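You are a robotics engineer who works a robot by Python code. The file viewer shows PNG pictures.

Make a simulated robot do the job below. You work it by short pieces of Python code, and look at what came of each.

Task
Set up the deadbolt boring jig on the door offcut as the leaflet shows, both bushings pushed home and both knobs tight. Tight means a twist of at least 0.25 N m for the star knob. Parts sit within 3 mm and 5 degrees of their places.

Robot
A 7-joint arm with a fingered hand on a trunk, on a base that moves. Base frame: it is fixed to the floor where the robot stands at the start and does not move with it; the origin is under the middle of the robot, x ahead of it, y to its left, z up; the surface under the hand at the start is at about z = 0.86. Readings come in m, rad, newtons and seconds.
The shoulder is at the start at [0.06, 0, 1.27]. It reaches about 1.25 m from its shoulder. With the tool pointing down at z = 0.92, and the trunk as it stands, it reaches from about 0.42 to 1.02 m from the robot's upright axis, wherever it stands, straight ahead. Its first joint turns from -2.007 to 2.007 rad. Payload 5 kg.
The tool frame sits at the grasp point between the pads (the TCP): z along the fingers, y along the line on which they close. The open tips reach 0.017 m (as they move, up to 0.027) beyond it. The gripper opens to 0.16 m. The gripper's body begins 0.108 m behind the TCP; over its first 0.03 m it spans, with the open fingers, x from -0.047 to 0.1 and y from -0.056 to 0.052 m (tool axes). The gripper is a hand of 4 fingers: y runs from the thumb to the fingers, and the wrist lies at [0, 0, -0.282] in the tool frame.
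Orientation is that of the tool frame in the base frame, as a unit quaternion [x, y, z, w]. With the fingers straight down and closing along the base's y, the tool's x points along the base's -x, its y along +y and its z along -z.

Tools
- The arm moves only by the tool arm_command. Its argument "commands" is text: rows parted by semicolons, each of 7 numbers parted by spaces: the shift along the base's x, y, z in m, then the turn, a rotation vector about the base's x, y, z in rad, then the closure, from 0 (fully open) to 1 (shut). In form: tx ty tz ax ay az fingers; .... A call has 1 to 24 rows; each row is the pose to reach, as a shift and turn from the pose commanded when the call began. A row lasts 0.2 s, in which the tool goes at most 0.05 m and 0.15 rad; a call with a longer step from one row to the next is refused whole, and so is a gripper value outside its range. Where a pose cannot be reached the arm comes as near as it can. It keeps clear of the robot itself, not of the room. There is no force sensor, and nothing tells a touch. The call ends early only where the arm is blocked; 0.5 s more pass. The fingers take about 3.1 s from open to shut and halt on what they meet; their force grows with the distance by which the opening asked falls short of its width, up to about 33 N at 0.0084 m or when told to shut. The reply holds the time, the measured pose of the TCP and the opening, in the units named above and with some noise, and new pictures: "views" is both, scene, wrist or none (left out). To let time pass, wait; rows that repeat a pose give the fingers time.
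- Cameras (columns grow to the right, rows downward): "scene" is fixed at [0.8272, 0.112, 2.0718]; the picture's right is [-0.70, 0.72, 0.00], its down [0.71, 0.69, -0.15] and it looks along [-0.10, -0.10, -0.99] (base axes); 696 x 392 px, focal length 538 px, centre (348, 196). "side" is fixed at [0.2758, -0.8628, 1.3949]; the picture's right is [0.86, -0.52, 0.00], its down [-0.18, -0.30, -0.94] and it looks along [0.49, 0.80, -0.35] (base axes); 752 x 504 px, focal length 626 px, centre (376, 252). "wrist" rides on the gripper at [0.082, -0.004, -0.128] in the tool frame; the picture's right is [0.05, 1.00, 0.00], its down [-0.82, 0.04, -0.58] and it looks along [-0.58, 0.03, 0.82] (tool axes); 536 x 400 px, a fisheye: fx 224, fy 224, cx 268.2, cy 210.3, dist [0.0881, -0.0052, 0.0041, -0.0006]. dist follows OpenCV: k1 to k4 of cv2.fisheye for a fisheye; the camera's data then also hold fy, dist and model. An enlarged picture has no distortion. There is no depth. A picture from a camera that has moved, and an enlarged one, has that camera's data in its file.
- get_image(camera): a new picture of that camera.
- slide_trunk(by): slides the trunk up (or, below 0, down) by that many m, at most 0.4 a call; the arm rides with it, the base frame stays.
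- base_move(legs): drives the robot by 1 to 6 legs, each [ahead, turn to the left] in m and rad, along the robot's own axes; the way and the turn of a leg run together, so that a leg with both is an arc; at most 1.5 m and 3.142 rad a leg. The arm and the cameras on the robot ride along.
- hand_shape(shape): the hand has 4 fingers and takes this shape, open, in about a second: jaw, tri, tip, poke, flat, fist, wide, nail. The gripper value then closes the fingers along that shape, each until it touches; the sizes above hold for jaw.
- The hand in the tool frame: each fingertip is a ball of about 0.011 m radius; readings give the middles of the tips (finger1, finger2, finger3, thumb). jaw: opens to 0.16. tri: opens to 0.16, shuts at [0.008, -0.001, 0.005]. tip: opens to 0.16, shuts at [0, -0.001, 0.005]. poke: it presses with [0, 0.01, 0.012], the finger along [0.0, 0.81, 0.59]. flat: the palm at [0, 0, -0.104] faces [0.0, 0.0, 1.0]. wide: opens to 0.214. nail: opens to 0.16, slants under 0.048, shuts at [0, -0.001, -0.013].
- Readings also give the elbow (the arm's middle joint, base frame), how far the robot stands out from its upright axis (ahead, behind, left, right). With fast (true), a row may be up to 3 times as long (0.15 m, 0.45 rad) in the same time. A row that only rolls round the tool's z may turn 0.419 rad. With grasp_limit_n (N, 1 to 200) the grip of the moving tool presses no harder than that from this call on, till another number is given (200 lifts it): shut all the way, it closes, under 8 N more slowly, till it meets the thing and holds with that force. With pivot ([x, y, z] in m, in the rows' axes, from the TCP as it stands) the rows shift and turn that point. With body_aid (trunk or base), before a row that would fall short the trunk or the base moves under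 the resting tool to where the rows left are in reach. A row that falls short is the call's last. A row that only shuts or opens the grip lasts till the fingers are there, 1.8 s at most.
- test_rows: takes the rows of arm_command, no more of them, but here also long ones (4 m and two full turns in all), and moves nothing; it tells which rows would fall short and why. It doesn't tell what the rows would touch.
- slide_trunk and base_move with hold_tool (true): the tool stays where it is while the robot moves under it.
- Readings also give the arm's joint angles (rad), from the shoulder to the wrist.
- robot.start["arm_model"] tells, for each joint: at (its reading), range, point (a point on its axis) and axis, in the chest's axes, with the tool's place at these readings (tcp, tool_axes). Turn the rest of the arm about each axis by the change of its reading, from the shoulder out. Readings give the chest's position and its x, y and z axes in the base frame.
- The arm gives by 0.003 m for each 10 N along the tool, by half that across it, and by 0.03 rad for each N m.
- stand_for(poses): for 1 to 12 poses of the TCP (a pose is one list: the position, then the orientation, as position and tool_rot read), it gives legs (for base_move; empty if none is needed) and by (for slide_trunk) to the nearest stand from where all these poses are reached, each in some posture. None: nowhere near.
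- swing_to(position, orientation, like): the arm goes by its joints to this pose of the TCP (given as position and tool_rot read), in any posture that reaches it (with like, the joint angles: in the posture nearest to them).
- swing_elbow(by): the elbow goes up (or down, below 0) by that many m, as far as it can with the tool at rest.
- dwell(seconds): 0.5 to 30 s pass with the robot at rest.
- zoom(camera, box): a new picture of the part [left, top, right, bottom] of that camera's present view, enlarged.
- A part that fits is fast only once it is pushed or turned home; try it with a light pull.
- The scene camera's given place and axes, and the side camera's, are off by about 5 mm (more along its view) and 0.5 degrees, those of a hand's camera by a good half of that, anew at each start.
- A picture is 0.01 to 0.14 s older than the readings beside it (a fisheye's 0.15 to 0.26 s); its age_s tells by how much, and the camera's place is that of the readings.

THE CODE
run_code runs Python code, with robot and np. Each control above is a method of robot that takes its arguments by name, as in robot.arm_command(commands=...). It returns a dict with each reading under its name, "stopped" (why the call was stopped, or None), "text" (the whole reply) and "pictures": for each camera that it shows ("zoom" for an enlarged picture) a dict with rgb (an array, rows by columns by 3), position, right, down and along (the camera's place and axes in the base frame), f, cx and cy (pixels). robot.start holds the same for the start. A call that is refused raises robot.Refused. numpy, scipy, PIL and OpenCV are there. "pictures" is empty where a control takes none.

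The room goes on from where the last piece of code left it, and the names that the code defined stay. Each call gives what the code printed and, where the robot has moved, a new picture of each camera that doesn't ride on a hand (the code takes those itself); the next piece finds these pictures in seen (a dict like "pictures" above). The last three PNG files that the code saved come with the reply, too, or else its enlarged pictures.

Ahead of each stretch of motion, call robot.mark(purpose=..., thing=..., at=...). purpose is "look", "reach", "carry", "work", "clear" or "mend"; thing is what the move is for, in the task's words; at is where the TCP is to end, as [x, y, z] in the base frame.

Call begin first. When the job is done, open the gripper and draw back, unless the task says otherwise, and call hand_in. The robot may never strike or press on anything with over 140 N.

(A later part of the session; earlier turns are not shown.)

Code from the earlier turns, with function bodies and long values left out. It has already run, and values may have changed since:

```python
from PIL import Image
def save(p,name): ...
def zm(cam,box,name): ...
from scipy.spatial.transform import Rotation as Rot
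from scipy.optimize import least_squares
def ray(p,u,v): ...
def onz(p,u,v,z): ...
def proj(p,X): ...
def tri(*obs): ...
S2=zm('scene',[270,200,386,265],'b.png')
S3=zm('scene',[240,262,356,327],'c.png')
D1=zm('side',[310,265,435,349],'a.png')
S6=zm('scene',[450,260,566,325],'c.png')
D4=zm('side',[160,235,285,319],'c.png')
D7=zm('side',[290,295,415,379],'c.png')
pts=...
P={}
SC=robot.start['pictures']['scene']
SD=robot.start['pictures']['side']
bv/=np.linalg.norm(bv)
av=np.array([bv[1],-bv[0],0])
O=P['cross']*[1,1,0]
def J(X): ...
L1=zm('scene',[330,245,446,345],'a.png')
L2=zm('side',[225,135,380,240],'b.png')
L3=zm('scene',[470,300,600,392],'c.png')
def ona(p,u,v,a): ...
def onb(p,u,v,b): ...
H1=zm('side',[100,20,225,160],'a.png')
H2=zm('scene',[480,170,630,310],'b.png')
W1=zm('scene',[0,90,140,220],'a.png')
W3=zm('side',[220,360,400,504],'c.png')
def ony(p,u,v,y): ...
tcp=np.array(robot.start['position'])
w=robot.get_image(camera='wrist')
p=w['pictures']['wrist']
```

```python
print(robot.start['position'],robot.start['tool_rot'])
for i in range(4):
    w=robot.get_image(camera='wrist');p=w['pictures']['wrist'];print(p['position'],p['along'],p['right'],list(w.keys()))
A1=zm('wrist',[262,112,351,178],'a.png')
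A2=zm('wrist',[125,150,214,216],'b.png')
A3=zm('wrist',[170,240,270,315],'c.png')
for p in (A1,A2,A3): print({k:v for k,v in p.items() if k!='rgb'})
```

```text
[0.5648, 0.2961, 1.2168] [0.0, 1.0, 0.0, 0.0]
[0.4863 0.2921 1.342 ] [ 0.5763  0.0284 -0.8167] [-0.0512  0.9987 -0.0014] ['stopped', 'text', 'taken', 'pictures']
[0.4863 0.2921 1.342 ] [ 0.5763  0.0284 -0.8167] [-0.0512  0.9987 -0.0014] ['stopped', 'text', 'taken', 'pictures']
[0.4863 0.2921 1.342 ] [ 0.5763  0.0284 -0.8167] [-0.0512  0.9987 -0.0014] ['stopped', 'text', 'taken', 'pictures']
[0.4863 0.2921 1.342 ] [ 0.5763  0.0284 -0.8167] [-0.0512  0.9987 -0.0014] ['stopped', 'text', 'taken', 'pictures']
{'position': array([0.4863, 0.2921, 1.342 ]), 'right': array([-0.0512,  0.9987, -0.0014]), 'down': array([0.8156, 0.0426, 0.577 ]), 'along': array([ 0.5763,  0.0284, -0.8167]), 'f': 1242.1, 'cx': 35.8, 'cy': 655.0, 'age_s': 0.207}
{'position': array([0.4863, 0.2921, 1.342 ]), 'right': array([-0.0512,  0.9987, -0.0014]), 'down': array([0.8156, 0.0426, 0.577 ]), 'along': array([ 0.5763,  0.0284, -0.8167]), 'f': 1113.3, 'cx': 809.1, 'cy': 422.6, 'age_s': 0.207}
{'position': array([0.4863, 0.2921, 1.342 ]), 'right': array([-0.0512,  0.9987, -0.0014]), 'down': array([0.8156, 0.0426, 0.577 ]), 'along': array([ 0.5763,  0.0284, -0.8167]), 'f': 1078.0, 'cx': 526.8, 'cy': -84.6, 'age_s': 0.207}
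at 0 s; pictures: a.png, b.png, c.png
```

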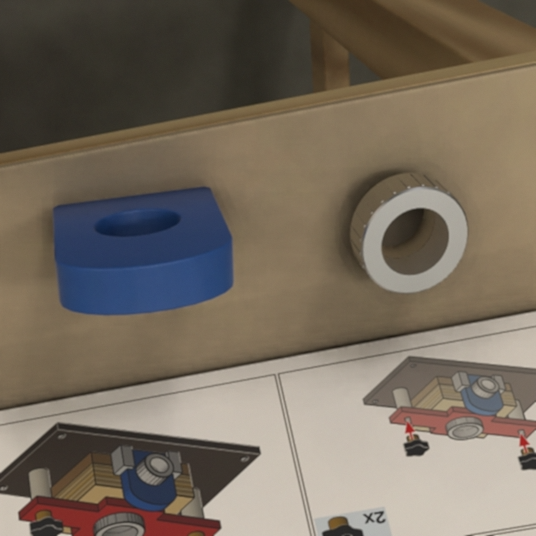

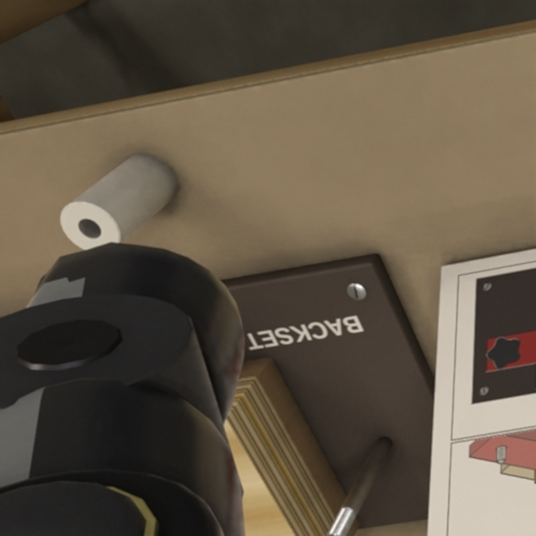

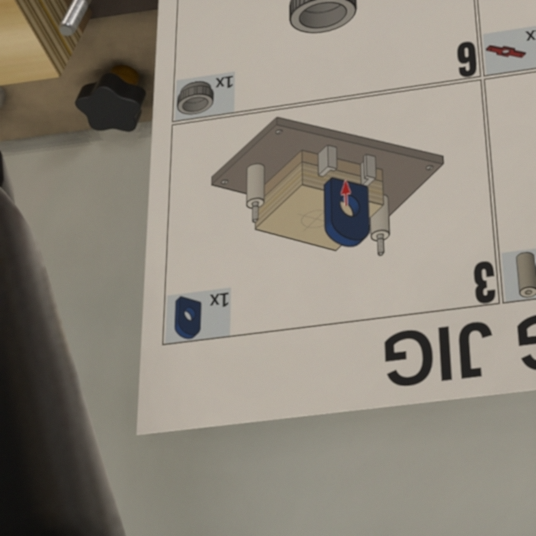

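```python
P['leafTR']=tri((L1,199,302),(L2,683,169))[0];P['leafBR']=tri((L1,331,29),(D7,134,125))[0]
P['knob2']=tri((S3,501,315.5),(D1,512,103))[0]
for k,(p,u,v) in {'smallB':(A1,415.5,241.5),'spNear':(A2,90,228.5),'screw_fl':(A2,357,291),'leafBR':(A2,442,266),'leafTR':(A3,137,434),'studL':(A3,68,28),'knob2':(A3,108,107)}.items():
    o,d=ray(p,u,v);X=P[k];e=o+d*((X-o)@d)-X
    print(k,proj(p,X),(u,v),e*1000)
AM=robot.start['arm_model']
def fk(q,chest=None):
    R=np.eye(3);t=np.zeros(3);pts=[]
    for i in range(7):
        ax=np.array(AM['axis'][i]);ax/=np.linalg.norm(ax);pt=np.array(AM['point'][i])
        pts.append(R@pt+t)
        Ri=Rot.from_rotvec(ax*(q[i]-AM['at'][i])).as_matrix()
        t=t+R@(pt-Ri@pt);R=R@Ri
    Rt=R@np.array(AM['tool_axes']).T
    return R@np.array(AM['tcp'])+t,Rt,np.array(pts)
print(fk(robot.start['joint angles']))
def W(a,b,z): return O+av*a+bv*b+np.array([0,0,z])
TH=np.arctan2(av[1],av[0])
def ori(cam,lean=0,tilt=0):
    # cam: azimuth (deg, jig axes) of the tool's x; lean: hand leans toward the camera side; tilt about tool x
    R0=Rot.from_euler('z',TH+np.radians(cam))*Rot.from_euler('x',np.pi)
    return R0*Rot.from_euler('y',-np.radians(lean))*Rot.from_euler('x',np.radians(tilt))
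print(ori(180-np.degrees(TH)).as_quat(), ori(180-np.degrees(TH),20).as_matrix())
poses=[list(W(0.084,-0.319,0.87))+list(ori(90).as_quat()),list(W(-0.143,0.495,0.875))+list(ori(180,45).as_quat()),list(W(-0.1,0,0.90))+list(ori(0,-45).as_quat()),list(W(0.11,0.056,0.88))+list(ori(180,15).as_quat()),list(W(-0.1545,0.046,0.9))+list(ori(180,0).as_quat())]
print(robot.stand_for(poses=poses)['text'])
```

```text
smallB [[438.1316 215.5743]] (415.5, 241.5) [ 9.3887 -6.2527  0.7102]
spNear [[101.5502 208.4692]] (90, 228.5) [ 6.6169 -3.8127  5.9698]
screw_fl [[368.5743 273.6119]] (357, 291) [ 6.553  -4.7966  5.7831]
leafBR [[455.9933 249.1536]] (442, 266) [ 6.4962 -6.095   5.548 ]
leafTR [[153.249  415.2167]] (137, 434) [ 2.0164 -4.5459  6.3309]
studL [[77.12   13.1948]] (68, 28) [ 4.5687 -3.2591  5.8212]
knob2 [[211.7196  67.9433]] (108, 107) [  4.3505 -50.5741  29.4667]
(array([ 0.5663,  0.2952, -0.0539]), array([[-1.    ,  0.0016,  0.0007],
       [ 0.0016,  1.    ,  0.0002],
       [-0.0007,  0.0002, -1.    ]]), array([[ 0.0599, -0.0002, -0.0999],
       [ 0.0599, -0.0002,  0.0001],
       [ 0.1073,  0.0071,  0.1419],
       [ 0.2514,  0.0482,  0.4605],
       [ 0.3683,  0.1339,  0.4097],
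       [ 0.5661,  0.2952,  0.2278],
       [ 0.5662,  0.2952,  0.1578]]))
[0. 1. 0. 0.] [[-0.9397  0.      0.342 ]
 [ 0.      1.      0.    ]
 [-0.342   0.     -0.9397]]
legs: [[0.0, -0.785], [0.3182, 0.0], [0.0, 0.785]]
by: 0.0
at 0 s; pictures: scene, side
```

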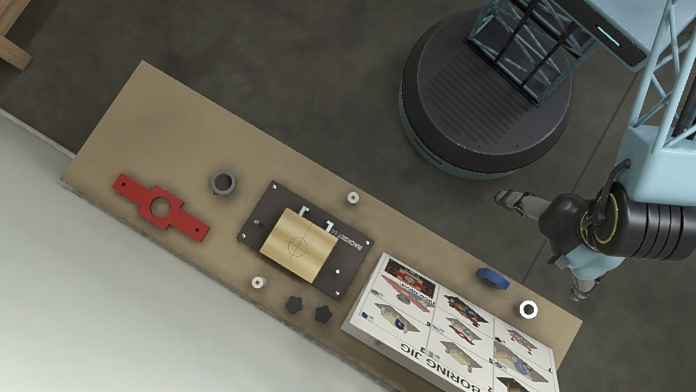

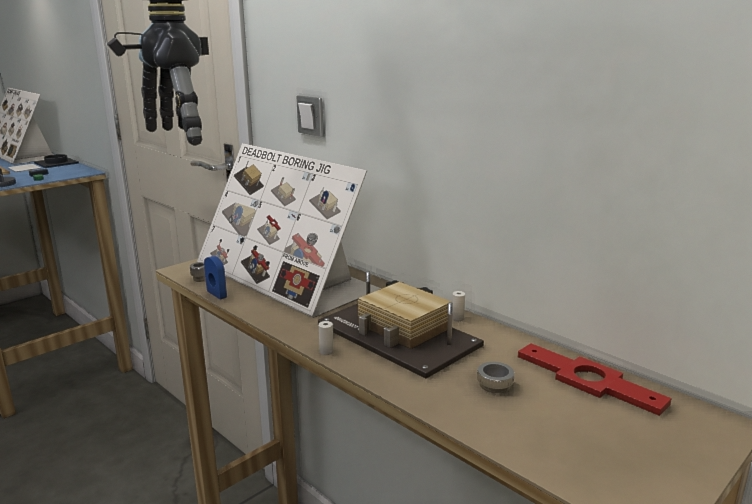

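```python
RNG=np.array(AM['range'])
def ik(pos,R,q0,base=(0,0,0),cz=1.2696,w=0.02):
    Rb=Rot.from_euler('z',base[2]);pl=Rb.inv().apply(np.array(pos)-[base[0],base[1],cz]);Rl=(Rb.inv()*R)
    def f(q):
        p,Rm,_=fk(q)
        return np.r_[(p-pl)*10,(Rot.from_matrix(Rm)*Rl.inv()).as_rotvec()*3,w*(q-q0)]
    s=least_squares(f,np.clip(q0,RNG[:,0]+1e-3,RNG[:,1]-1e-3),bounds=(RNG[:,0],RNG[:,1]))
    return s.x,np.linalg.norm(s.fun[:3])/10,np.linalg.norm(s.fun[3:6])/3
q0=np.array(robot.start['joint angles'])
seq=[('near',W(-0.1545,0.046,0.905),ori(167)),('studR',W(0,-0.1,0.92),ori(120)),('far',W(0.1085,-0.035,0.905),ori(180,15)),('studL',W(0,0.1,0.92),ori(240,15)),
('blue',W(-0.163,0.39,0.915),ori(180)),('blueP',W(-0.07,0,0.925),ori(180)),('sb',W(-0.143,0.495,0.885),ori(180,45)),('sbmid',W(-0.2,0.25,0.95),ori(180,45)*Rot.from_euler('z',np.pi/2)),('sbP',W(-0.1,0,0.905),ori(0,-45)),
('red',W(0.084,-0.319,0.872),ori(90)),('redP',W(0,0,0.935),ori(90)),('bb',W(-0.037,-0.224,0.88),ori(180)),('knob1',W(0.11,0.056,0.885),ori(180,15)),('kR',W(0,-0.1,0.96),ori(240)),('kR2',W(0,-0.1,0.96),ori(90)),('kR3',W(0,-0.1,0.96),ori(-60))]
for base in [(0.12,0,0),(0.18,0,0),(0.225,-0.225,0)]:
    print(base);q=q0.copy()
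    for n,p_,R_ in seq:
        q,e1,e2=ik(p_,R_,q,base);print('  %6s'%n,np.round(q,2),round(e1,4),round(e2,3))
```

```text
(0.12, 0, 0)
    near [ 0.16  0.72  0.2   2.17 -0.46  0.29 -1.14] 0.0 0.0
   studR [ 0.23  0.88  0.12  1.66 -0.17  0.61 -0.77] 0.0 0.0
     far [ 0.29  0.97  0.36  1.61 -0.55  0.4  -1.43] 0.0 0.0
   studL [ 0.52  0.98  0.74  1.87 -0.77  0.5  -2.22] 0.0 0.0
    blue [-0.52  0.72  0.17  2.1  -0.33  0.34 -0.84] 0.0 0.0
   blueP [ 0.24  0.77  0.25  1.94 -0.39  0.48 -1.5 ] 0.0 0.0
      sb [-0.87  0.91  0.18  2.24  0.84 -0.89 -1.7 ] 0.0 0.0
   sbmid [-0.21  0.8   0.38  2.57  0.51 -1.01 -0.28] 0.045 0.08
     sbP [ 0.97  1.14  0.8   2.4   0.12 -0.77  0.48] 0.0 0.0
     red [ 0.51  1.28  0.39  0.95 -0.45  0.99 -0.36] 0.0001 0.0
    redP [ 0.25  0.85  0.33  1.75 -0.43  0.62  0.1 ] 0.0 0.0
      bb [ 0.72  1.08  0.6   1.57 -0.81  0.76 -1.56] 0.0 0.0
   knob1 [ 0.24  1.    0.45  1.65 -0.88  0.41 -1.03] 0.0 0.0
      kR [ 0.67  0.99  0.78  1.66 -0.87  0.87 -2.37] 0.0 0.0
     kR2 [ 0.22  0.82  0.11  1.66 -0.13  0.66 -0.28] 0.0 0.0
     kR3 [-0.19  0.88 -0.48  1.66  0.55  0.74  1.83] 0.0 0.0
(0.18, 0, 0)
    near [ 0.11  0.67  0.13  2.31 -0.48  0.18 -1.11] 0.0 0.0
   studR [ 0.24  0.81  0.1   1.83 -0.15  0.51 -0.79] 0.0 0.0
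     far [ 0.28  0.89  0.31  1.79 -0.56  0.28 -1.38] 0.0 0.0
   studL [ 0.53  0.91  0.71  2.03 -0.81  0.39 -2.14] 0.0 0.0
    blue [-0.64  0.68  0.11  2.22 -0.27  0.26 -0.81] 0.0 0.0
   blueP [ 0.22  0.71  0.21  2.09 -0.38  0.37 -1.5 ] 0.0 0.0
      sb [-0.94  0.92  0.23  2.3   0.91 -0.97 -1.66] 0.0 0.0
   sbmid [-0.6   0.79  0.2   2.57  0.71 -0.96 -0.12] 0.0737 0.161
     sbP [ 0.78  0.99  0.54  2.52 -0.13 -0.88  0.86] 0.0 0.0
     red [ 0.59  1.17  0.41  1.21 -0.51  0.86 -0.3 ] 0.0 0.0
    redP [ 0.28  0.78  0.34  1.92 -0.49  0.53  0.17] 0.0 0.0
      bb [ 0.79  1.02  0.61  1.74 -0.88  0.68 -1.48] 0.0 0.0
   knob1 [ 0.19  0.92  0.36  1.83 -0.94  0.28 -0.91] 0.0 0.0
      kR [ 0.71  0.91  0.76  1.84 -0.89  0.77 -2.32] 0.0 0.0
     kR2 [ 0.22  0.74  0.07  1.84 -0.09  0.56 -0.31] 0.0 0.0
     kR3 [-0.22  0.81 -0.51  1.84  0.62  0.65  1.73] 0.0 0.0
(0.225, -0.225, 0)
    near [-0.42  0.68  0.09  2.28 -0.3   0.19 -0.78] 0.0 0.0
   studR [-0.19  0.76  0.01  1.94 -0.02  0.44 -0.54] 0.0 0.0
     far [-0.21  0.85  0.12  1.83 -0.48  0.23 -1.07] 0.0 0.0
   studL [ 0.01  0.85  0.56  2.   -0.77  0.28 -1.77] 0.0 0.0
    blue [-0.86  0.83  0.24  1.83 -0.36  0.52 -0.46] 0.0 0.0
   blueP [-0.15  0.71  0.27  2.11 -0.49  0.38 -0.98] 0.0 0.0
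      sb [-1.09  1.04  0.35  1.81 -1.79  0.95  1.03] 0.0 0.0
   sbmid [-0.59  0.91  0.69  2.44 -2.13  1.26  2.85] 0.0 0.0
     sbP [ 0.83  1.98  1.21  2.56 -2.86  1.65  3.  ] 0.0014 0.01
     red [ 0.85  1.84  1.63  1.56 -1.84  1.63  0.46] 0.0 0.0
    redP [ 0.55  1.84  1.67  1.93 -1.79  1.76  1.12] 0.0 0.0
      bb [ 0.97  1.75  1.48  1.98 -1.77  1.56 -0.78] 0.0 0.0
   knob1 [ 0.42  1.78  1.53  1.78 -2.03  1.47 -0.43] 0.0 0.0
      kR [ 0.72  1.68  1.6   1.95 -1.66  1.64 -1.63] 0.0 0.0
     kR2 [ 0.7   1.89  1.76  1.95 -1.81  1.86  0.95] 0.0 0.0
     kR3 [ 0.69  2.32  2.09  1.95 -2.21  2.01  3.  ] 0.062 0.299
at 0 s; pictures: none, as the robot has not moved
```

```python
from scipy.spatial.transform import Slerp
def follow(seq,q,base,cz,n=6):
    out=[];pp,Rp=seq[0][1],seq[0][2]
    for nme,p_,R_ in seq:
        sl=Slerp([0,1],Rot.concatenate([Rp,R_]));em=0
        for s in np.linspace(0,1,n+1)[1:]:
            q,e1,e2=ik(pp+(p_-pp)*s,sl(s),q,base,cz);em=max(em,e1)
        out.append((nme,q.copy(),em));pp,Rp=p_,R_
    return out
seq[7]=('sbmid',W(-0.14,0.25,0.97),ori(180,45)*Rot.from_euler('z',np.pi/2))
for base,cz in [((0.09,0,0),1.12),((0.09,0,0),1.0),((0.09,0,0),0.9)]:
    print(base,cz)
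    for n,q,e in follow(seq,q0.copy(),base,cz,4): print('  %6s'%n,np.round(q,2),round(e,4))
```

```text
(0.09, 0, 0) 1.12
    near [ 0.28  0.48  0.34  2.1  -0.28  0.6  -1.32] 0.0
   studR [ 0.23  0.72  0.13  1.56 -0.12  0.87 -0.81] 0.0
     far [ 0.31  0.81  0.41  1.52 -0.38  0.63 -1.58] 0.0
   studL [ 0.57  0.79  0.84  1.79 -0.5   0.72 -2.41] 0.0
    blue [-0.27  0.51  0.44  2.04 -0.35  0.66 -0.86] 0.0
   blueP [ 0.35  0.6   0.42  1.85 -0.33  0.77 -1.56] 0.0
      sb [-1.66  0.76 -0.79  2.29  0.37 -0.27 -1.02] 0.0
   sbmid [-0.84  0.28 -0.41  2.55  0.16 -0.44  0.08] 0.0
     sbP [ 0.24  0.49  0.06  2.41 -0.52 -0.55  1.7 ] 0.0
     red [ 0.12  1.2  -0.57  0.82 -2.58 -1.24  2.36] 0.0
    redP [-0.42  0.74 -0.62  1.65 -2.63 -0.92  2.52] 0.0
      bb [ 0.12  0.82 -0.29  1.5  -2.86 -0.86  0.83] 0.0
   knob1 [-0.24  0.78 -0.23  1.58 -2.76 -0.56  1.13] 0.0
      kR [-0.1   0.7  -0.36  1.54 -2.86 -0.95 -0.05] 0.0
     kR2 [-0.43  0.88 -0.92  1.54 -2.38 -1.11  2.24] 0.0
     kR3 [-0.02  0.69 -0.23  1.54  0.18  0.94  2.11] 0.0314
(0.09, 0, 0) 1.0
    near [ 0.28  0.3   0.33  2.03 -0.13  0.83 -1.45] 0.0
   studR [ 0.21  0.6   0.11  1.48 -0.07  1.06 -0.84] 0.0
     far [ 0.29  0.67  0.39  1.46 -0.24  0.8  -1.67] 0.0
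   studL [ 0.55  0.61  0.82  1.72 -0.25  0.88 -2.56] 0.0
    blue [-0.15  0.36  0.58  1.97 -0.25  0.89 -0.95] 0.0
   blueP [ 0.38  0.45  0.45  1.77 -0.23  0.97 -1.64] 0.0
      sb [-0.6   0.36  0.43  2.27 -1.75  0.65  0.73] 0.0001
   sbmid [-0.22 -0.01  0.24  2.47 -2.09  0.18  2.26] 0.0
     sbP [ 1.33  0.76  1.43  2.38 -2.06  0.46  3.  ] 0.0003
     red [ 0.22  1.07 -0.31  0.73 -2.86 -1.37  2.48] 0.0001
    redP [-0.32  0.57 -0.47  1.56 -2.86 -1.07  2.69] 0.0
      bb [ 0.07  0.7  -0.38  1.44 -2.86 -1.05  0.84] 0.0
   knob1 [-0.3   0.65 -0.32  1.53 -2.79 -0.75  1.17] 0.0
      kR [-0.16  0.61 -0.46  1.44 -2.86 -1.16 -0.05] 0.0
     kR2 [-0.47  0.79 -1.03  1.44 -2.46 -1.29  2.3 ] 0.0
     kR3 [-0.51  1.48 -1.95  2.1  -1.58 -2.01  3.  ] 0.2211
(0.09, 0, 0) 0.9
    near [ 0.24  0.18  0.27  1.93 -0.06  1.04 -1.51] 0.0
   studR [ 0.19  0.53  0.08  1.37 -0.04  1.24 -0.87] 0.0
     far [ 0.26  0.59  0.34  1.35 -0.16  0.97 -1.73] 0.0
   studL [ 0.49  0.47  0.72  1.61 -0.08  1.05 -2.66] 0.0
    blue [-0.09  0.25  0.63  1.86 -0.17  1.08 -1.02] 0.0
   blueP [ 0.37  0.36  0.43  1.66 -0.16  1.16 -1.7 ] 0.0
      sb [-0.41  0.2   0.63  2.21 -1.41  0.64  0.35] 0.0
   sbmid [-0.31 -0.17  0.14  2.35 -0.63  0.23  0.78] 0.0
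     sbP [-1.65 -0.25 -1.7   2.3   0.28  0.07  0.92] 0.0001
     red [-1.95 -0.31 -2.21  1.85 -0.3   0.64 -0.38] 0.2309
    redP [-1.95 -0.31 -1.83  1.89 -0.34  0.91  0.02] 0.1904
      bb [-1.95 -0.31 -2.17  1.88 -0.3   0.8  -1.9 ] 0.1258
   knob1 [-1.95 -0.31 -1.79  2.02 -0.41  0.52 -1.43] 0.1717
      kR [-1.95 -0.31 -1.95  1.8  -0.32  0.94 -2.75] 0.1492
     kR2 [-1.95 -0.31 -1.95  1.8  -0.32  0.94 -0.14] 0.1077
     kR3 [-1.95 -0.31 -1.95  1.8  -0.32  0.94  2.48] 0.1077
at 0 s; pictures: none, as the robot has not moved
```

```python
def show(r):
    print({k:r[k] for k in ('t','position','tool_rot','opening','fingertips','joint angles','stopped','chest position') if k in r})
robot.mark(purpose='reach',thing='near spacer',at=[0.704,0.0,0.905])
r=robot.hand_shape(shape='tip');show(r)
r=robot.slide_trunk(by=-0.15);show(r)
r=robot.base_move(legs=[[0.10,0.0]]);show(r);print(r['text'])
last=r
w=robot.get_image(camera='wrist');p=w['pictures']['wrist'];save(p,'a.png');WR1=p
print({k:v for k,v in p.items() if k!='rgb'})
H3=zm('side',[120,80,300,260],'b.png')
```

```text
{'t': 0.9, 'position': [0.5648, 0.2961, 1.2168], 'tool_rot': [0.0, 1.0, 0.0, 0.0], 'opening': 0.1602, 'fingertips': [[0.0299, 0.122, -0.0124], [-0.0001, 0.09, 0.007], [-0.0301, 0.1222, -0.0128], [0.0, -0.0929, 0.0041]], 'joint angles': [-0.152, 0.326, 0.454, 1.902, -0.173, 0.951, -0.885], 'stopped': None, 'chest position': [-0.0008, 0.0005, 1.2696]}
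{'t': 3.3, 'position': [0.5665, 0.2961, 1.0652], 'tool_rot': [0.0, 1.0, 0.0, 0.0], 'opening': 0.1602, 'fingertips': [[0.0296, 0.1249, -0.0146], [-0.0001, 0.09, 0.007], [-0.0301, 0.1251, -0.0153], [0.0, -0.0929, 0.0041]], 'joint angles': [-0.15, 0.328, 0.456, 1.904, -0.175, 0.949, -0.883], 'stopped': None, 'chest position': [-0.001, 0.0002, 1.12]}
{'t': 4.8, 'position': [0.6649, 0.2966, 1.0649], 'tool_rot': [0.0, 1.0, 0.0, 0.0], 'opening': 0.1602, 'fingertips': [[0.0296, 0.1249, -0.0146], [-0.0001, 0.09, 0.007], [-0.0301, 0.1251, -0.0153], [0.0, -0.0929, 0.0041]], 'joint angles': [-0.15, 0.328, 0.456, 1.904, -0.175, 0.949, -0.883], 'stopped': None, 'chest position': [0.0981, -0.0004, 1.1214]}
t: 4.8
position: [0.6649, 0.2966, 1.0649]
tool_rot: [0.0, 1.0, 0.0, 0.0]
opening: 0.1602
shape: tip
fingertips: [[0.0296, 0.1249, -0.0146], [-0.0001, 0.09, 0.007], [-0.0301, 0.1251, -0.0153], [0.0, -0.0929, 0.0041]]
joint angles: [-0.15, 0.328, 0.456, 1.904, -0.175, 0.949, -0.883]
elbow: [0.354, 0.0491, 1.5845]
trunk travel left (down, up): [-0.476, 0.514]
robot x, y, heading: [0.0994, 0.0009, 0.002]
stands out: [0.633, 0.31, 0.436, 0.35]
chest position: [0.0981, -0.0004, 1.1214]
chest axes: [[1.0, -0.0001, 0.0001], [0.0001, 1.0, -0.0001], [-0.0001, 0.0001, 1.0]]
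{'position': array([0.5848, 0.2926, 1.194 ]), 'right': array([-0.0508,  0.9987,  0.0002]), 'down': array([0.8147, 0.0413, 0.5784]), 'along': array([ 0.5777,  0.0295, -0.8158]), 'f': 224.0, 'cx': 268.2, 'cy': 210.3, 'fy': 224.0, 'dist': array([ 0.0881, -0.0052,  0.0041, -0.0006]), 'model': 'fisheye', 'age_s': 0.183}
at 5 s; pictures: scene, side, a.png, b.png
```

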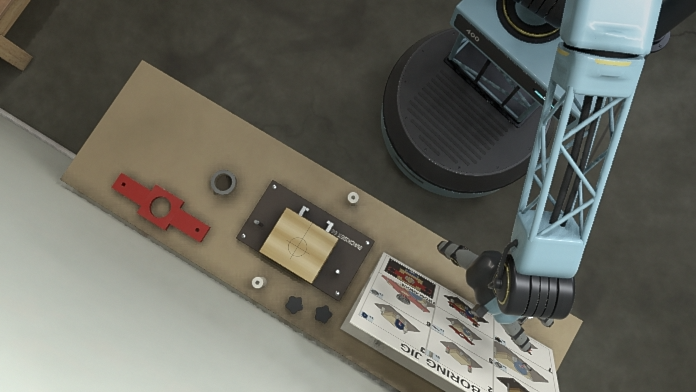

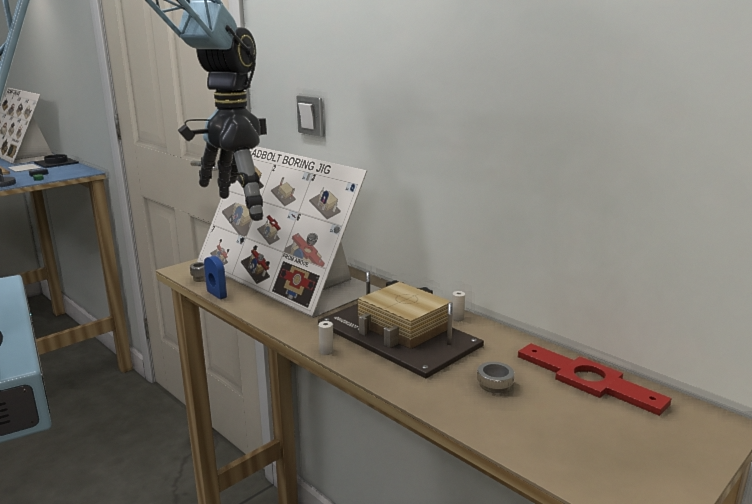

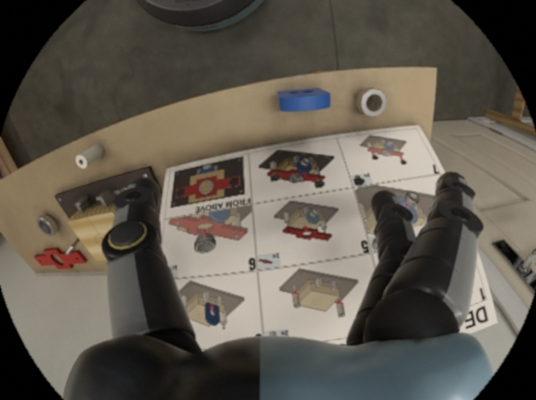

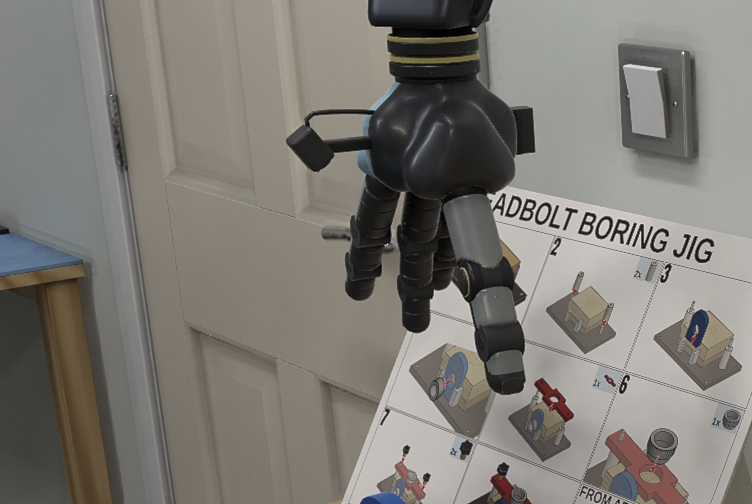

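```python
def projfe(p,X):
    X=np.atleast_2d(X)-np.array(p['position'])
    x,y,z=X@p['right'],X@p['down'],X@p['along']
    r=np.hypot(x,y);th=np.arctan2(r,z);k=p['dist']
    td=th*(1+k[0]*th**2+k[1]*th**4+k[2]*th**6+k[3]*th**8)
    return np.stack([p['cx']+p['f']*td*x/r,p['cy']+p['fy']*td*y/r],-1)
def wimg(name=None):
    global WP
    WP=robot.get_image(camera='wrist')['pictures']['wrist']
    if name: save(WP,name)
    return WP
def wz(X,half=45,name='a.png'):
    u,v=projfe(WP,X)[0]
    u=np.clip(u,half,536-half);v=np.clip(v,half,400-half)
    return zm('wrist',[int(u-half),int(v-half),int(u+half),int(v+half)],name)
def sz(cam,X,name='a.png',k=6):
    p=SC if cam=='scene' else SD
    u,v=proj(p,X)[0];H,Wd=p['rgb'].shape[:2];hw,hh=Wd/2/k,H/2/k
    u=np.clip(u,hw,Wd-hw);v=np.clip(v,hh,H-hh)
    return zm(cam,[int(round(u-hw)),int(round(v-hh)),int(round(u+hw)),int(round(v+hh))],name)
wimg()
B1=wz((P['spNear']+P['wood_fr'])/2,45,'a.png')
B2=wz(W(-0.15,0.44,0.89),62,'b.png')
B3=wz(W(0.02,-0.15,0.89),40,'c.png')
```

```text
at 5 s; pictures: a.png, b.png, c.png
```

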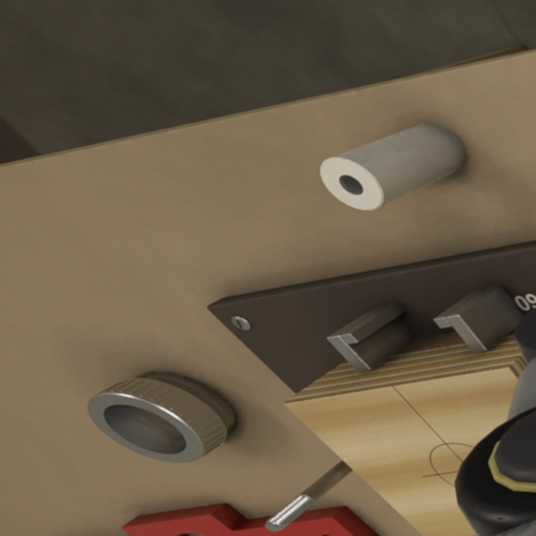

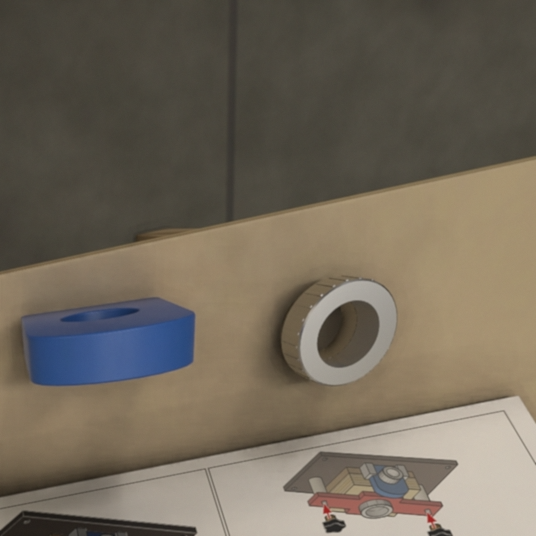

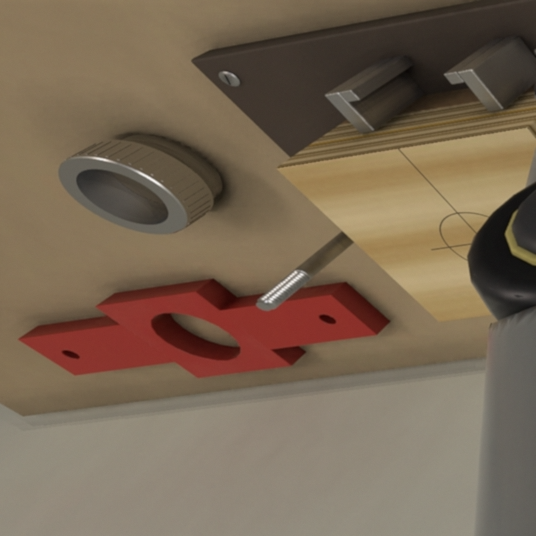

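```python
OBS=[]  # (view, point, picture, u, v, sigma)
def add(view,p,d,s=1.2):
    for k,(u,v) in d.items(): OBS.append((view,k,{kk:p[kk] for kk in ('position','right','down','along','f','cx','cy')},u,v,s))
pts['leafTR']=[(L1,199,302),(L2,683,169)]
for k,o in pts.items():
    add('scene',o[0][0],{k:o[0][1:]});add('side',o[1][0],{k:o[1][1:]})
add('w0',A1,{'smallB':(415.5,241.5)});add('w0',A2,{'spNear':(90,228.5),'screw_fl':(357,291)});add('w0',A3,{'leafTR':(137,434),'studL':(68,28)})
add('w1',B1,{'spNear':(351,184),'screw_fr':(240,323),'wood_fr':(284,402),'wood_fl':(513,366),'line_front':(392,386),'bigB':(144,428)})
add('w1',B2,{'smallB':(348,334)})
add('w1',B3,{'redH1':(327,319),'redH2':(70.5,354),'studR':(264,304),'redc3':(18,339),'screw_fr':(229,78)})
def camR(p): return np.array([p['right'],p['down'],p['along']]).T
def corr(p,d):
    R=camR(p);R2=R@Rot.from_rotvec(d[3:]).as_matrix()
    q=dict(p);q['position']=np.array(p['position'])+R@d[:3];q['right'],q['down'],q['along']=R2.T;return q
CAL={}
LEVEL=[['cross','wood_fl','wood_fr','wood_bl','line_front'],['screw_fr','screw_br','screw_fl'],['studR','studL'],['spFar','spNear'],['redH1','redH2','redC','redc1','redc2','redc3','redc4','redm1','redm2','redm3','redm4'],['gR_out','gL_out']]
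EXTRA=[]
def ba(verbose=True):
    global Q
    views=sorted({o[0] for o in OBS}|{'mount'});names=sorted({o[1] for o in OBS})
    x0=np.r_[np.zeros(6*len(views)),np.concatenate([P[n] for n in names])]
    def un(x): return {v:x[6*i:6*i+6] for i,v in enumerate(views)},{n:x[6*len(views)+3*i:6*len(views)+3*i+3] for i,n in enumerate(names)}
    def f(x):
        C,X=un(x);r=[]
        for v,n,p,u,vv,s in OBS:
            d=C[v]+(C['mount'] if v[0]=='w' else 0)
            r+=list((proj(corr(p,d),X[n])[0]-[u,vv])/s)
        for v in views:
            sg={'scene':[.005,.005,.01]+[.009]*3,'side':[.005,.005,.01]+[.009]*3,'mount':[.003,.003,.004]+[.005]*3}.get(v,[.0008]*3+[.002]*3)
            r+=list(C[v]/sg)
        for g in LEVEL:
            z=np.array([X[n][2] for n in g if n in X]);r+=list((z-z.mean())/0.0003)
        r.append((np.linalg.norm(X['studL']-X['studR'])-0.2)/0.0005)
        for e in EXTRA: r+=list(np.atleast_1d(e(C,X)))
        return np.array(r)
    s=least_squares(f,x0,x_scale=0.001,loss='soft_l1',f_scale=2)
    C,X=un(s.x);CAL.update(C);Q=X
    if verbose:
        for v in views: print(v,C[v][:3]*1000,C[v][3:]*1000)
        r=s.fun[:2*len(OBS)].reshape(-1,2);print('rms',np.sqrt((r**2).mean()),[(o[0],o[1],np.round(e,1)) for o,e in zip(OBS,r) if np.abs(e).max()>2])
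    return s
s=ba()
for k in Q: print(k,Q[k],(Q[k]-P[k])*1000)
```

```text
mount [ 0.3827  0.2842 -1.0179] [2.8258 3.2789 2.046 ]
scene [ 0.4927 -2.6304  4.4071] [-3.6183 -3.0056 -0.9064]
side [1.9962 0.3887 8.4314] [5.6026 0.5709 4.6634]
w0 [ 0.5519  0.1286 -0.8871] [-0.1687  0.1385  0.2054]
w1 [-0.52   -0.1082  0.8281] [0.6106 0.3616 0.1156]
rms 0.4425638331493876 []
bigB [ 0.877  -0.2313  0.8868] [2.0059 1.7642 5.3345]
cross [ 0.8622 -0.0067  0.9247] [ 2.2368 -0.099   6.336 ]
gL_out [0.7733 0.0117 0.9047] [ 2.9538 -0.3621  7.1759]
gR_out [ 0.7909 -0.0623  0.9048] [2.8725 0.4261 6.3033]
leafTR [0.8833 0.1682 1.1248] [ 1.5756 -2.7575  6.002 ]
line_front [ 0.8045 -0.0204  0.9248] [ 2.6065 -0.242   6.526 ]
redC [ 1.0161 -0.2957  0.8711] [1.2283 2.3958 4.8061]
redH1 [ 0.993  -0.1987  0.8714] [1.4354 1.6868 5.2566]
redH2 [ 1.0389 -0.3927  0.8713] [1.3201 3.1538 3.8774]
redc1 [ 0.969  -0.1842  0.8711] [1.5011 1.5006 5.7053]
redc2 [ 1.0076 -0.1748  0.8711] [1.3032 1.4553 5.5595]
redc3 [ 1.0245 -0.4163  0.871 ] [1.2835 3.2854 4.0655]
redc4 [ 1.0626 -0.4073  0.8711] [1.0494 3.1466 4.0072]
redm1 [ 0.9705 -0.2675  0.871 ] [1.4677 2.0432 5.3683]
redm2 [ 0.988  -0.3408  0.8712] [1.4798 2.8514 4.3092]
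redm3 [ 1.0612 -0.3236  0.8711] [0.9886 2.6095 4.5015]
redm4 [ 1.0439 -0.2503  0.8711] [1.0976 1.9294 5.1795]
screw_br [ 0.9308 -0.1154  0.8727] [1.7111 0.9861 6.1891]
screw_fl [0.7499 0.092  0.8727] [ 3.2568 -1.086   8.0152]
screw_fr [ 0.8058 -0.1448  0.8727] [2.721  1.179  6.1928]
smallB [0.6127 0.437  0.8953] [ 4.8491 -6.0089 11.064 ]
spFar [ 0.9748 -0.0156  0.9127] [ 1.2968 -0.0109  6.4958]
spNear [0.7027 0.0026 0.9129] [ 3.6767 -0.3385  7.0702]
studL [0.8393 0.0906 0.9502] [ 2.3411 -0.8781  6.9133]
studR [ 0.8849 -0.1039  0.9504] [1.9831 0.582  5.2143]
wood_bl [0.8957 0.0672 0.9247] [ 1.9446 -0.8013  6.8502]
wood_fl [0.7899 0.043  0.9242] [ 2.9752 -0.4282  7.4104]
wood_fr [ 0.8191 -0.0829  0.9245] [2.6338 0.6473 5.8838]
at 5 s; pictures: none, as the robot has not moved
```

```python
def setframe():
    global O,av,bv,TH
    bv=Q['studL']-Q['studR'];bv[2]=0;bv/=np.linalg.norm(bv);av=np.array([bv[1],-bv[0],0]);O=(Q['studL']+Q['studR'])/2*[1,1,0];TH=np.arctan2(av[1],av[0])
setframe();print(O,np.degrees(TH))
CMD={'p':np.array([0.665,0.296,1.0655]),'R':Rot.from_quat([0,1,0,0]),'c':0.0}
LOG=[]
def cl(o): return float(np.clip(1-o/0.16,0,1))
def plan(wps,v=0.04,w=0.13,blend=0.35,minrows=1,ease=True):
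    # wps: list of (pos,Rot,closure); returns rows (pos,Rot,c) on a smoothed path
    K=[(CMD['p'],CMD['R'],CMD['c'])]
    for p_,R_,c_ in wps: K.append((K[-1][0] if p_ is None else np.array(p_,float),K[-1][1] if R_ is None else R_,K[-1][2] if c_ is None else c_))
    L=[max(np.linalg.norm(K[i+1][0]-K[i][0])/v,(K[i+1][1]*K[i][1].inv()).magnitude()/w,abs(K[i+1][2]-K[i][2])/0.066,1e-3) for i in range(len(K)-1)]
    T=np.r_[0,np.cumsum(L)]
    def lin(t):
        i=min(np.searchsorted(T,t,'right')-1,len(L)-1);s=(t-T[i])/L[i]
        return K[i][0]+(K[i+1][0]-K[i][0])*s,Rot.from_rotvec((K[i+1][1]*K[i][1].inv()).as_rotvec()*s)*K[i][1],K[i][2]+(K[i+1][2]-K[i][2])*s
    def at(t):
        for i in range(1,len(K)-1):
            h=blend*min(L[i-1],L[i])
            if abs(t-T[i])<h:
                s=(t-T[i]+h)/(2*h);a_=lin(T[i]-h);c_=lin(T[i]+h);b_=K[i];l=lin(t)
                return (1-s)**2*a_[0]+2*s*(1-s)*b_[0]+s*s*c_[0],l[1],l[2]
        return lin(t)
    n=max(int(np.ceil(T[-1]+(1.0 if ease and T[-1]>2 else 0))),minrows)
    wt=np.ones(n)
    if ease and n>2: wt[0]=0.55;wt[-1]=0.45
    ts=np.cumsum(wt)/wt.sum()*T[-1]
    return [at(min(t,T[-1])) for t in ts]
def rowtext(rows,p0=None,R0=None):
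    p0=CMD['p'] if p0 is None else p0;R0=CMD['R'] if R0 is None else R0
    out=[];prev=np.zeros(3)
    for p_,R_,c_ in rows:
        rv=(R_*R0.inv()).as_rotvec();n=np.linalg.norm(rv)
        if n>1e-6:
            alt=rv*(n-2*np.pi)/n
            if np.linalg.norm(alt-prev)<np.linalg.norm(rv-prev): rv=alt
        prev=rv
        out.append(' '.join('%.5f'%x for x in np.r_[p_-p0,rv,c_]))
    return '; '.join(out)
def run(rows,quiet=False,**kw):
    global last
    for i in range(0,len(rows),24):
        ch=rows[i:i+24]
        r=robot.arm_command(commands=rowtext(ch),**kw);last=r
        CMD['p'],CMD['R'],CMD['c']=ch[-1]
        ep=(np.array(r['position'])-CMD['p'])*1000;er=(Rot.from_quat(r['tool_rot'])*CMD['R'].inv()).as_rotvec()*1000
        LOG.append((CMD['p'].copy(),CMD['R'],r))
        if not quiet or r['stopped']: print('t',r['t'],'rows',len(ch),'cmdJ',J(CMD['p']),'err mm',np.round(ep,1),'mrad',np.round(er,1),'open',r['opening'],'q',r['joint angles'],'stopped',r['stopped'])
        if r['stopped']: print(r['text']);break
    return r
def go(wps,kw={},**k): return run(plan(wps,**k),**kw)
def test(rows):
    rows=rows if len(rows)<=24 else [rows[int(round(i))] for i in np.linspace(0,len(rows)-1,24)]
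    print(robot.test_rows(commands=rowtext(rows))['text'])
sp=Q['spNear'].copy()
R1=ori(170,0,-2.5)
rows=plan([(sp+[0,0.05,0.075],R1,cl(0.06)),(sp+[0,0,0.04],R1,cl(0.044))])
test(rows)
robot.mark(purpose='reach',thing='near spacer',at=list(sp+[0,0,-0.004]))
r=run(rows);print(r['fingertips'])
wimg('a.png')
C1=wz(sp+[0,0,0.015],45,'b.png')
C2=sz('side',sp+[0,0,0.04],'c.png',3.5)
```

```text
[ 0.8621 -0.0067  0.    ] 13.21262679718781
every row is in reach
fingertips at the last pose, as now bent (base frame): [[0.666, 0.125, 0.973], [0.698, 0.093, 0.95], [0.726, 0.128, 0.973], [0.708, -0.09, 0.945]]
t 7.7 rows 12 cmdJ [-0.1531  0.0454  0.9529] err mm [-0.4 -0.1 -2.1] mrad [ 6.4 -1.1  3.9] open 0.0438 q [0.319, 0.4, 0.353, 2.096, -0.138, 0.675, -1.515] stopped None
[[0.0309, 0.1242, -0.0136], [-0.0002, 0.0277, 0.0055], [-0.0298, 0.1235, -0.0139], [-0.0001, -0.0356, 0.0025]]
at 8 s; pictures: scene, side, a.png, b.png, c.png
```

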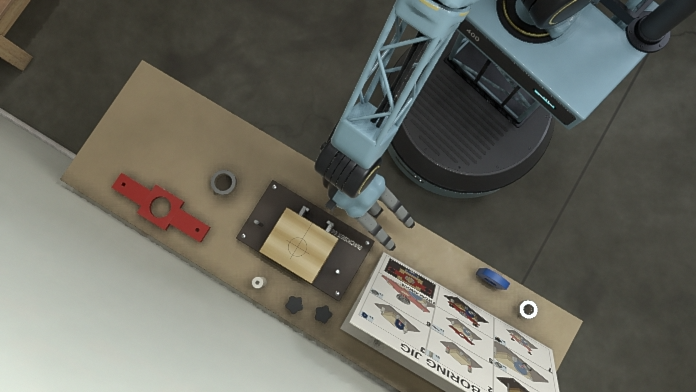

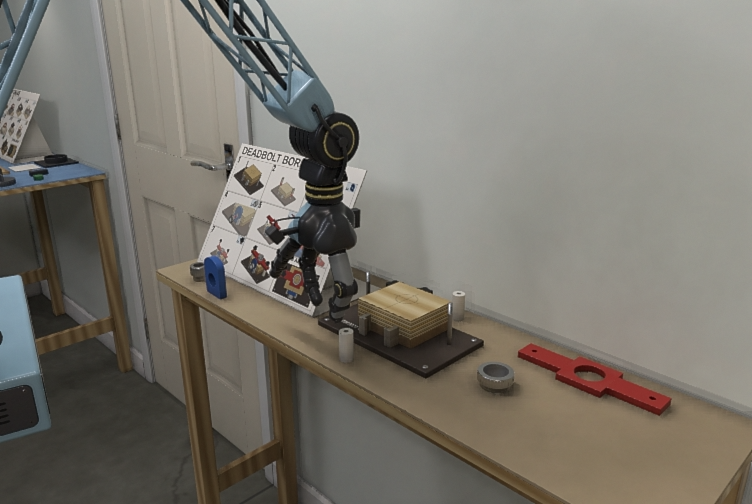

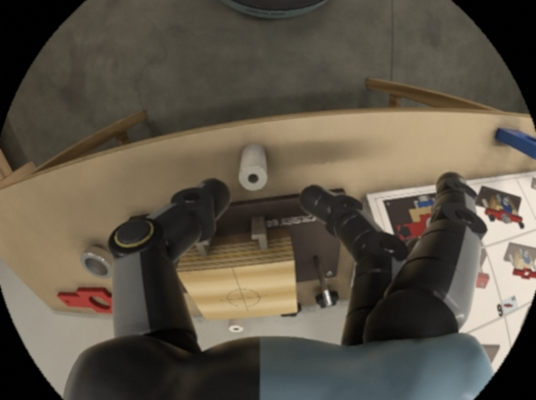

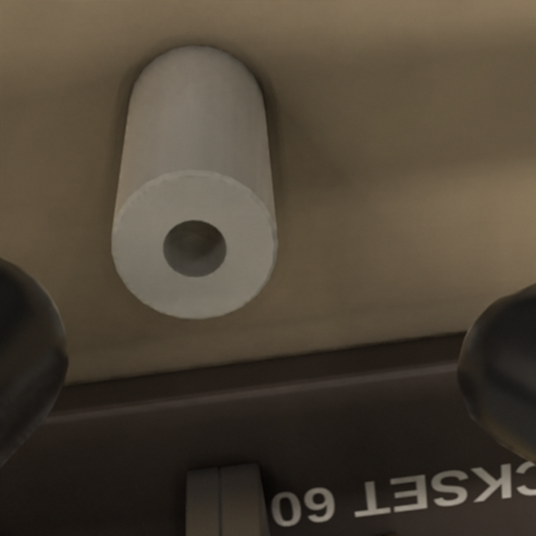

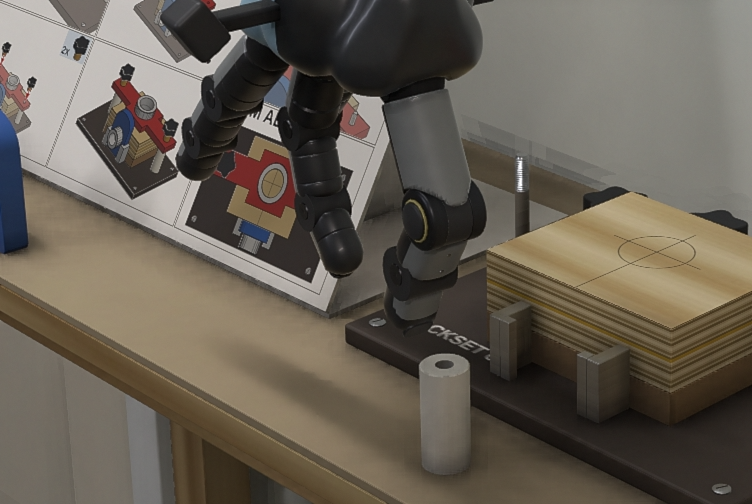

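```python
def cw(p): return corr(p,CAL['mount'])
def cs(p): return corr(p,CAL['side'])
def ct(p): return corr(p,CAL['scene'])
X,rr=tri((cw(C1),195,248),(cs(C2),444,364));print(X,rr,'was',Q['spNear'],J(X),J(Q['spNear']))
print(proj(cs(C2),Q['spNear']),proj(cw(C1),Q['spNear']))
for p_,R_,c_ in rows: print(p_,np.round(c_,2))
print(r['text'])
sz('side',X,'a.png');sz('scene',X,'b.png')
```

```text
[ 0.7269 -0.0078  0.8923] [0.009362876450351795, 0.009362876450351682] was [0.7027 0.0026 0.9129] [-0.1319  0.0298  0.8923] [-0.1531  0.0454  0.9129]
[[372.4975 339.8867]] [[260.9638 231.2968]]
[0.6672 0.2819 1.061 ] 0.04
[0.6712 0.2562 1.0528] 0.1
[0.6751 0.2305 1.0446] 0.17
[0.6791 0.2048 1.0364] 0.23
[0.6831 0.1791 1.0282] 0.3
[0.6871 0.1534 1.02  ] 0.37
[0.6911 0.1277 1.0118] 0.43
[0.695  0.102  1.0036] 0.5
[0.699  0.0763 0.9954] 0.56
[0.7023 0.0494 0.9847] 0.63
[0.7027 0.0173 0.9632] 0.7
[0.7027 0.0026 0.9529] 0.73
t: 7.7
position: [0.7023, 0.0025, 0.9508]
tool_rot: [-0.03, 0.999, 0.025, 0.0]
opening: 0.0438
shape: tip
fingertips: [[0.0309, 0.1242, -0.0136], [-0.0002, 0.0277, 0.0055], [-0.0298, 0.1235, -0.0139], [-0.0001, -0.0356, 0.0025]]
joint angles: [0.319, 0.4, 0.353, 2.096, -0.138, 0.675, -1.515]
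elbow: [0.3829, -0.0556, 1.5641]
joints allow a turn about the tool's z of: [5.585, -2.443]
trunk travel left (down, up): [-0.476, 0.514]
robot x, y, heading: [0.0991, 0.0009, 0.002]
stands out: [0.663, 0.31, 0.35, 0.35]
chest position: [0.0979, -0.0005, 1.1214]
chest axes: [[1.0, 0.0, 0.0], [0.0, 1.0, -0.0001], [0.0, 0.0001, 1.0]]
at 8 s; pictures: a.png, b.png
```

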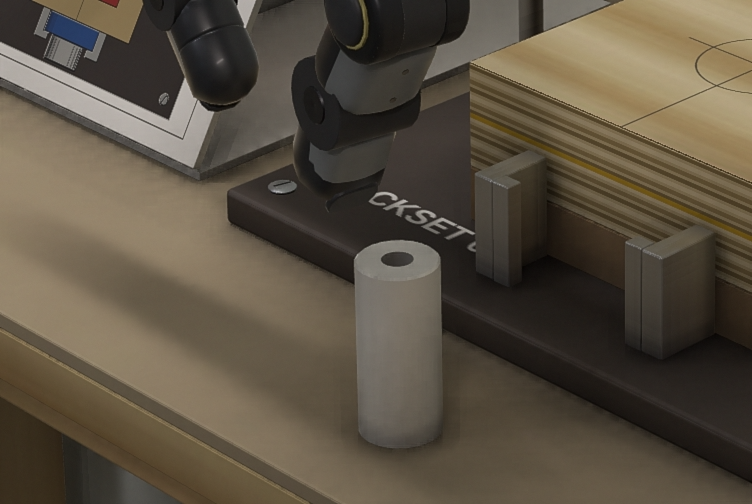

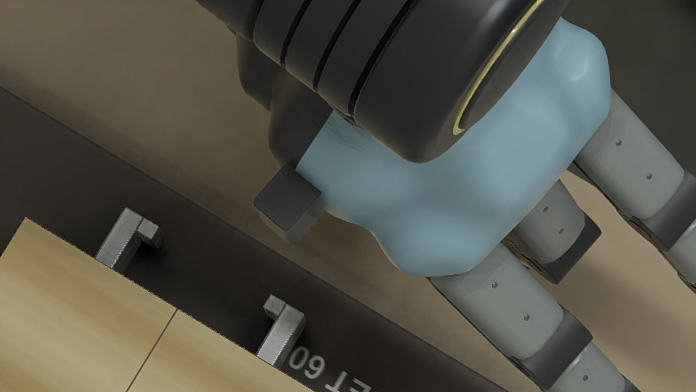

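```python
print('side on plane',J(onz(cs(C2),444,364,0.9129)),'wrist on plane',J(onz(cw(C1),195,248,0.9129)),C1['age_s'],C2['age_s'])
print('side check',proj(cs(C2),[Q['cross'],Q['screw_fl'],Q['studL']]))
wimg()
print({k:v for k,v in WP.items() if k!='rgb'})
C1b=wz(sp+[0,0,0.015],45,'a.png')
C3=wz(Q['cross'],70,'b.png')
print(proj(cw(C3),[Q['cross'],Q['wood_fl'],Q['line_front'],Q['spFar']]))
im=np.hstack([robot.start['pictures']['side']['rgb'][290:390,290:400],seen['side']['rgb'][290:390,290:400]])
Image.fromarray(im).resize((880,400)).save('c.png')
```

```text
side on plane [-0.1456  0.002   0.9129] wrist on plane [-0.1518  0.0357  0.9129] 0.205 0.088
side check [[656.732  252.2614]
 [377.6242 322.0033]
 [521.613  155.2782]]
{'position': array([ 0.6222, -0.0122,  1.0778]), 'right': array([-0.1112,  0.9927,  0.0455]), 'down': array([0.8138, 0.0647, 0.5775]), 'along': array([ 0.5704,  0.1013, -0.8151]), 'f': 224.0, 'cx': 268.2, 'cy': 210.3, 'fy': 224.0, 'dist': array([ 0.0881, -0.0052,  0.0041, -0.0006]), 'model': 'fisheye', 'age_s': 0.205}
[[280.757  230.6026]
 [444.6828 102.8756]
 [247.1413 127.4891]
 [251.908  344.1996]]
at 8 s; pictures: a.png, b.png, c.png
```

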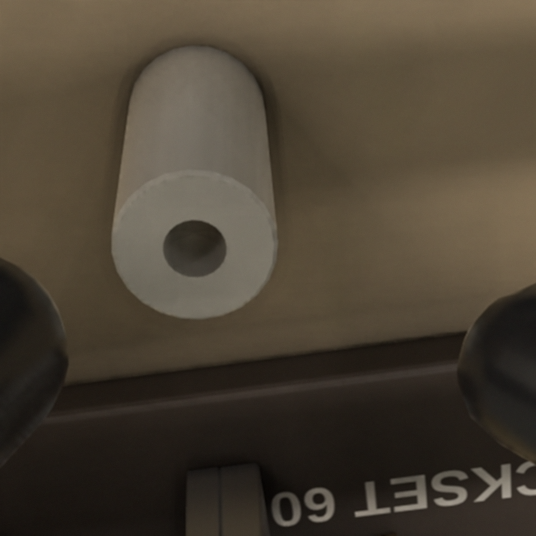

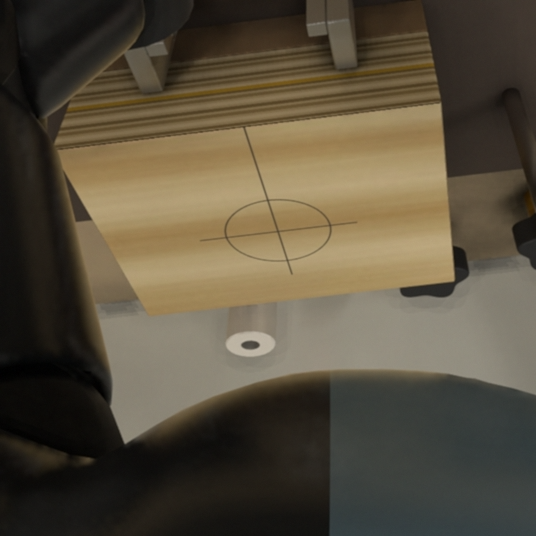

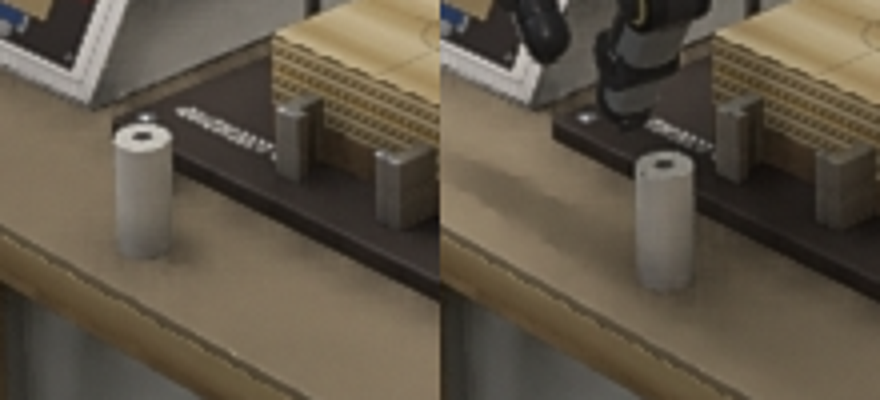

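```python
r=robot.dwell(seconds=0.5);show(r)
wimg('a.png')
C1=wz(W(-0.1456,0.002,0.9),55,'b.png')
C2=sz('side',W(-0.1456,0.002,0.9),'c.png')
```

```text
{'t': 8.3, 'position': [0.7024, 0.0027, 0.9511], 'tool_rot': [-0.03, 0.999, 0.024, 0.0], 'opening': 0.0445, 'fingertips': [[0.0296, 0.1251, -0.0154], [0.0002, 0.032, 0.0057], [-0.0297, 0.1254, -0.0154], [0.0005, -0.0352, 0.0037]], 'joint angles': [0.316, 0.4, 0.351, 2.096, -0.14, 0.675, -1.511], 'stopped': None, 'chest position': [0.098, -0.0006, 1.1213]}
at 8 s; pictures: scene, side, a.png, b.png, c.png
```

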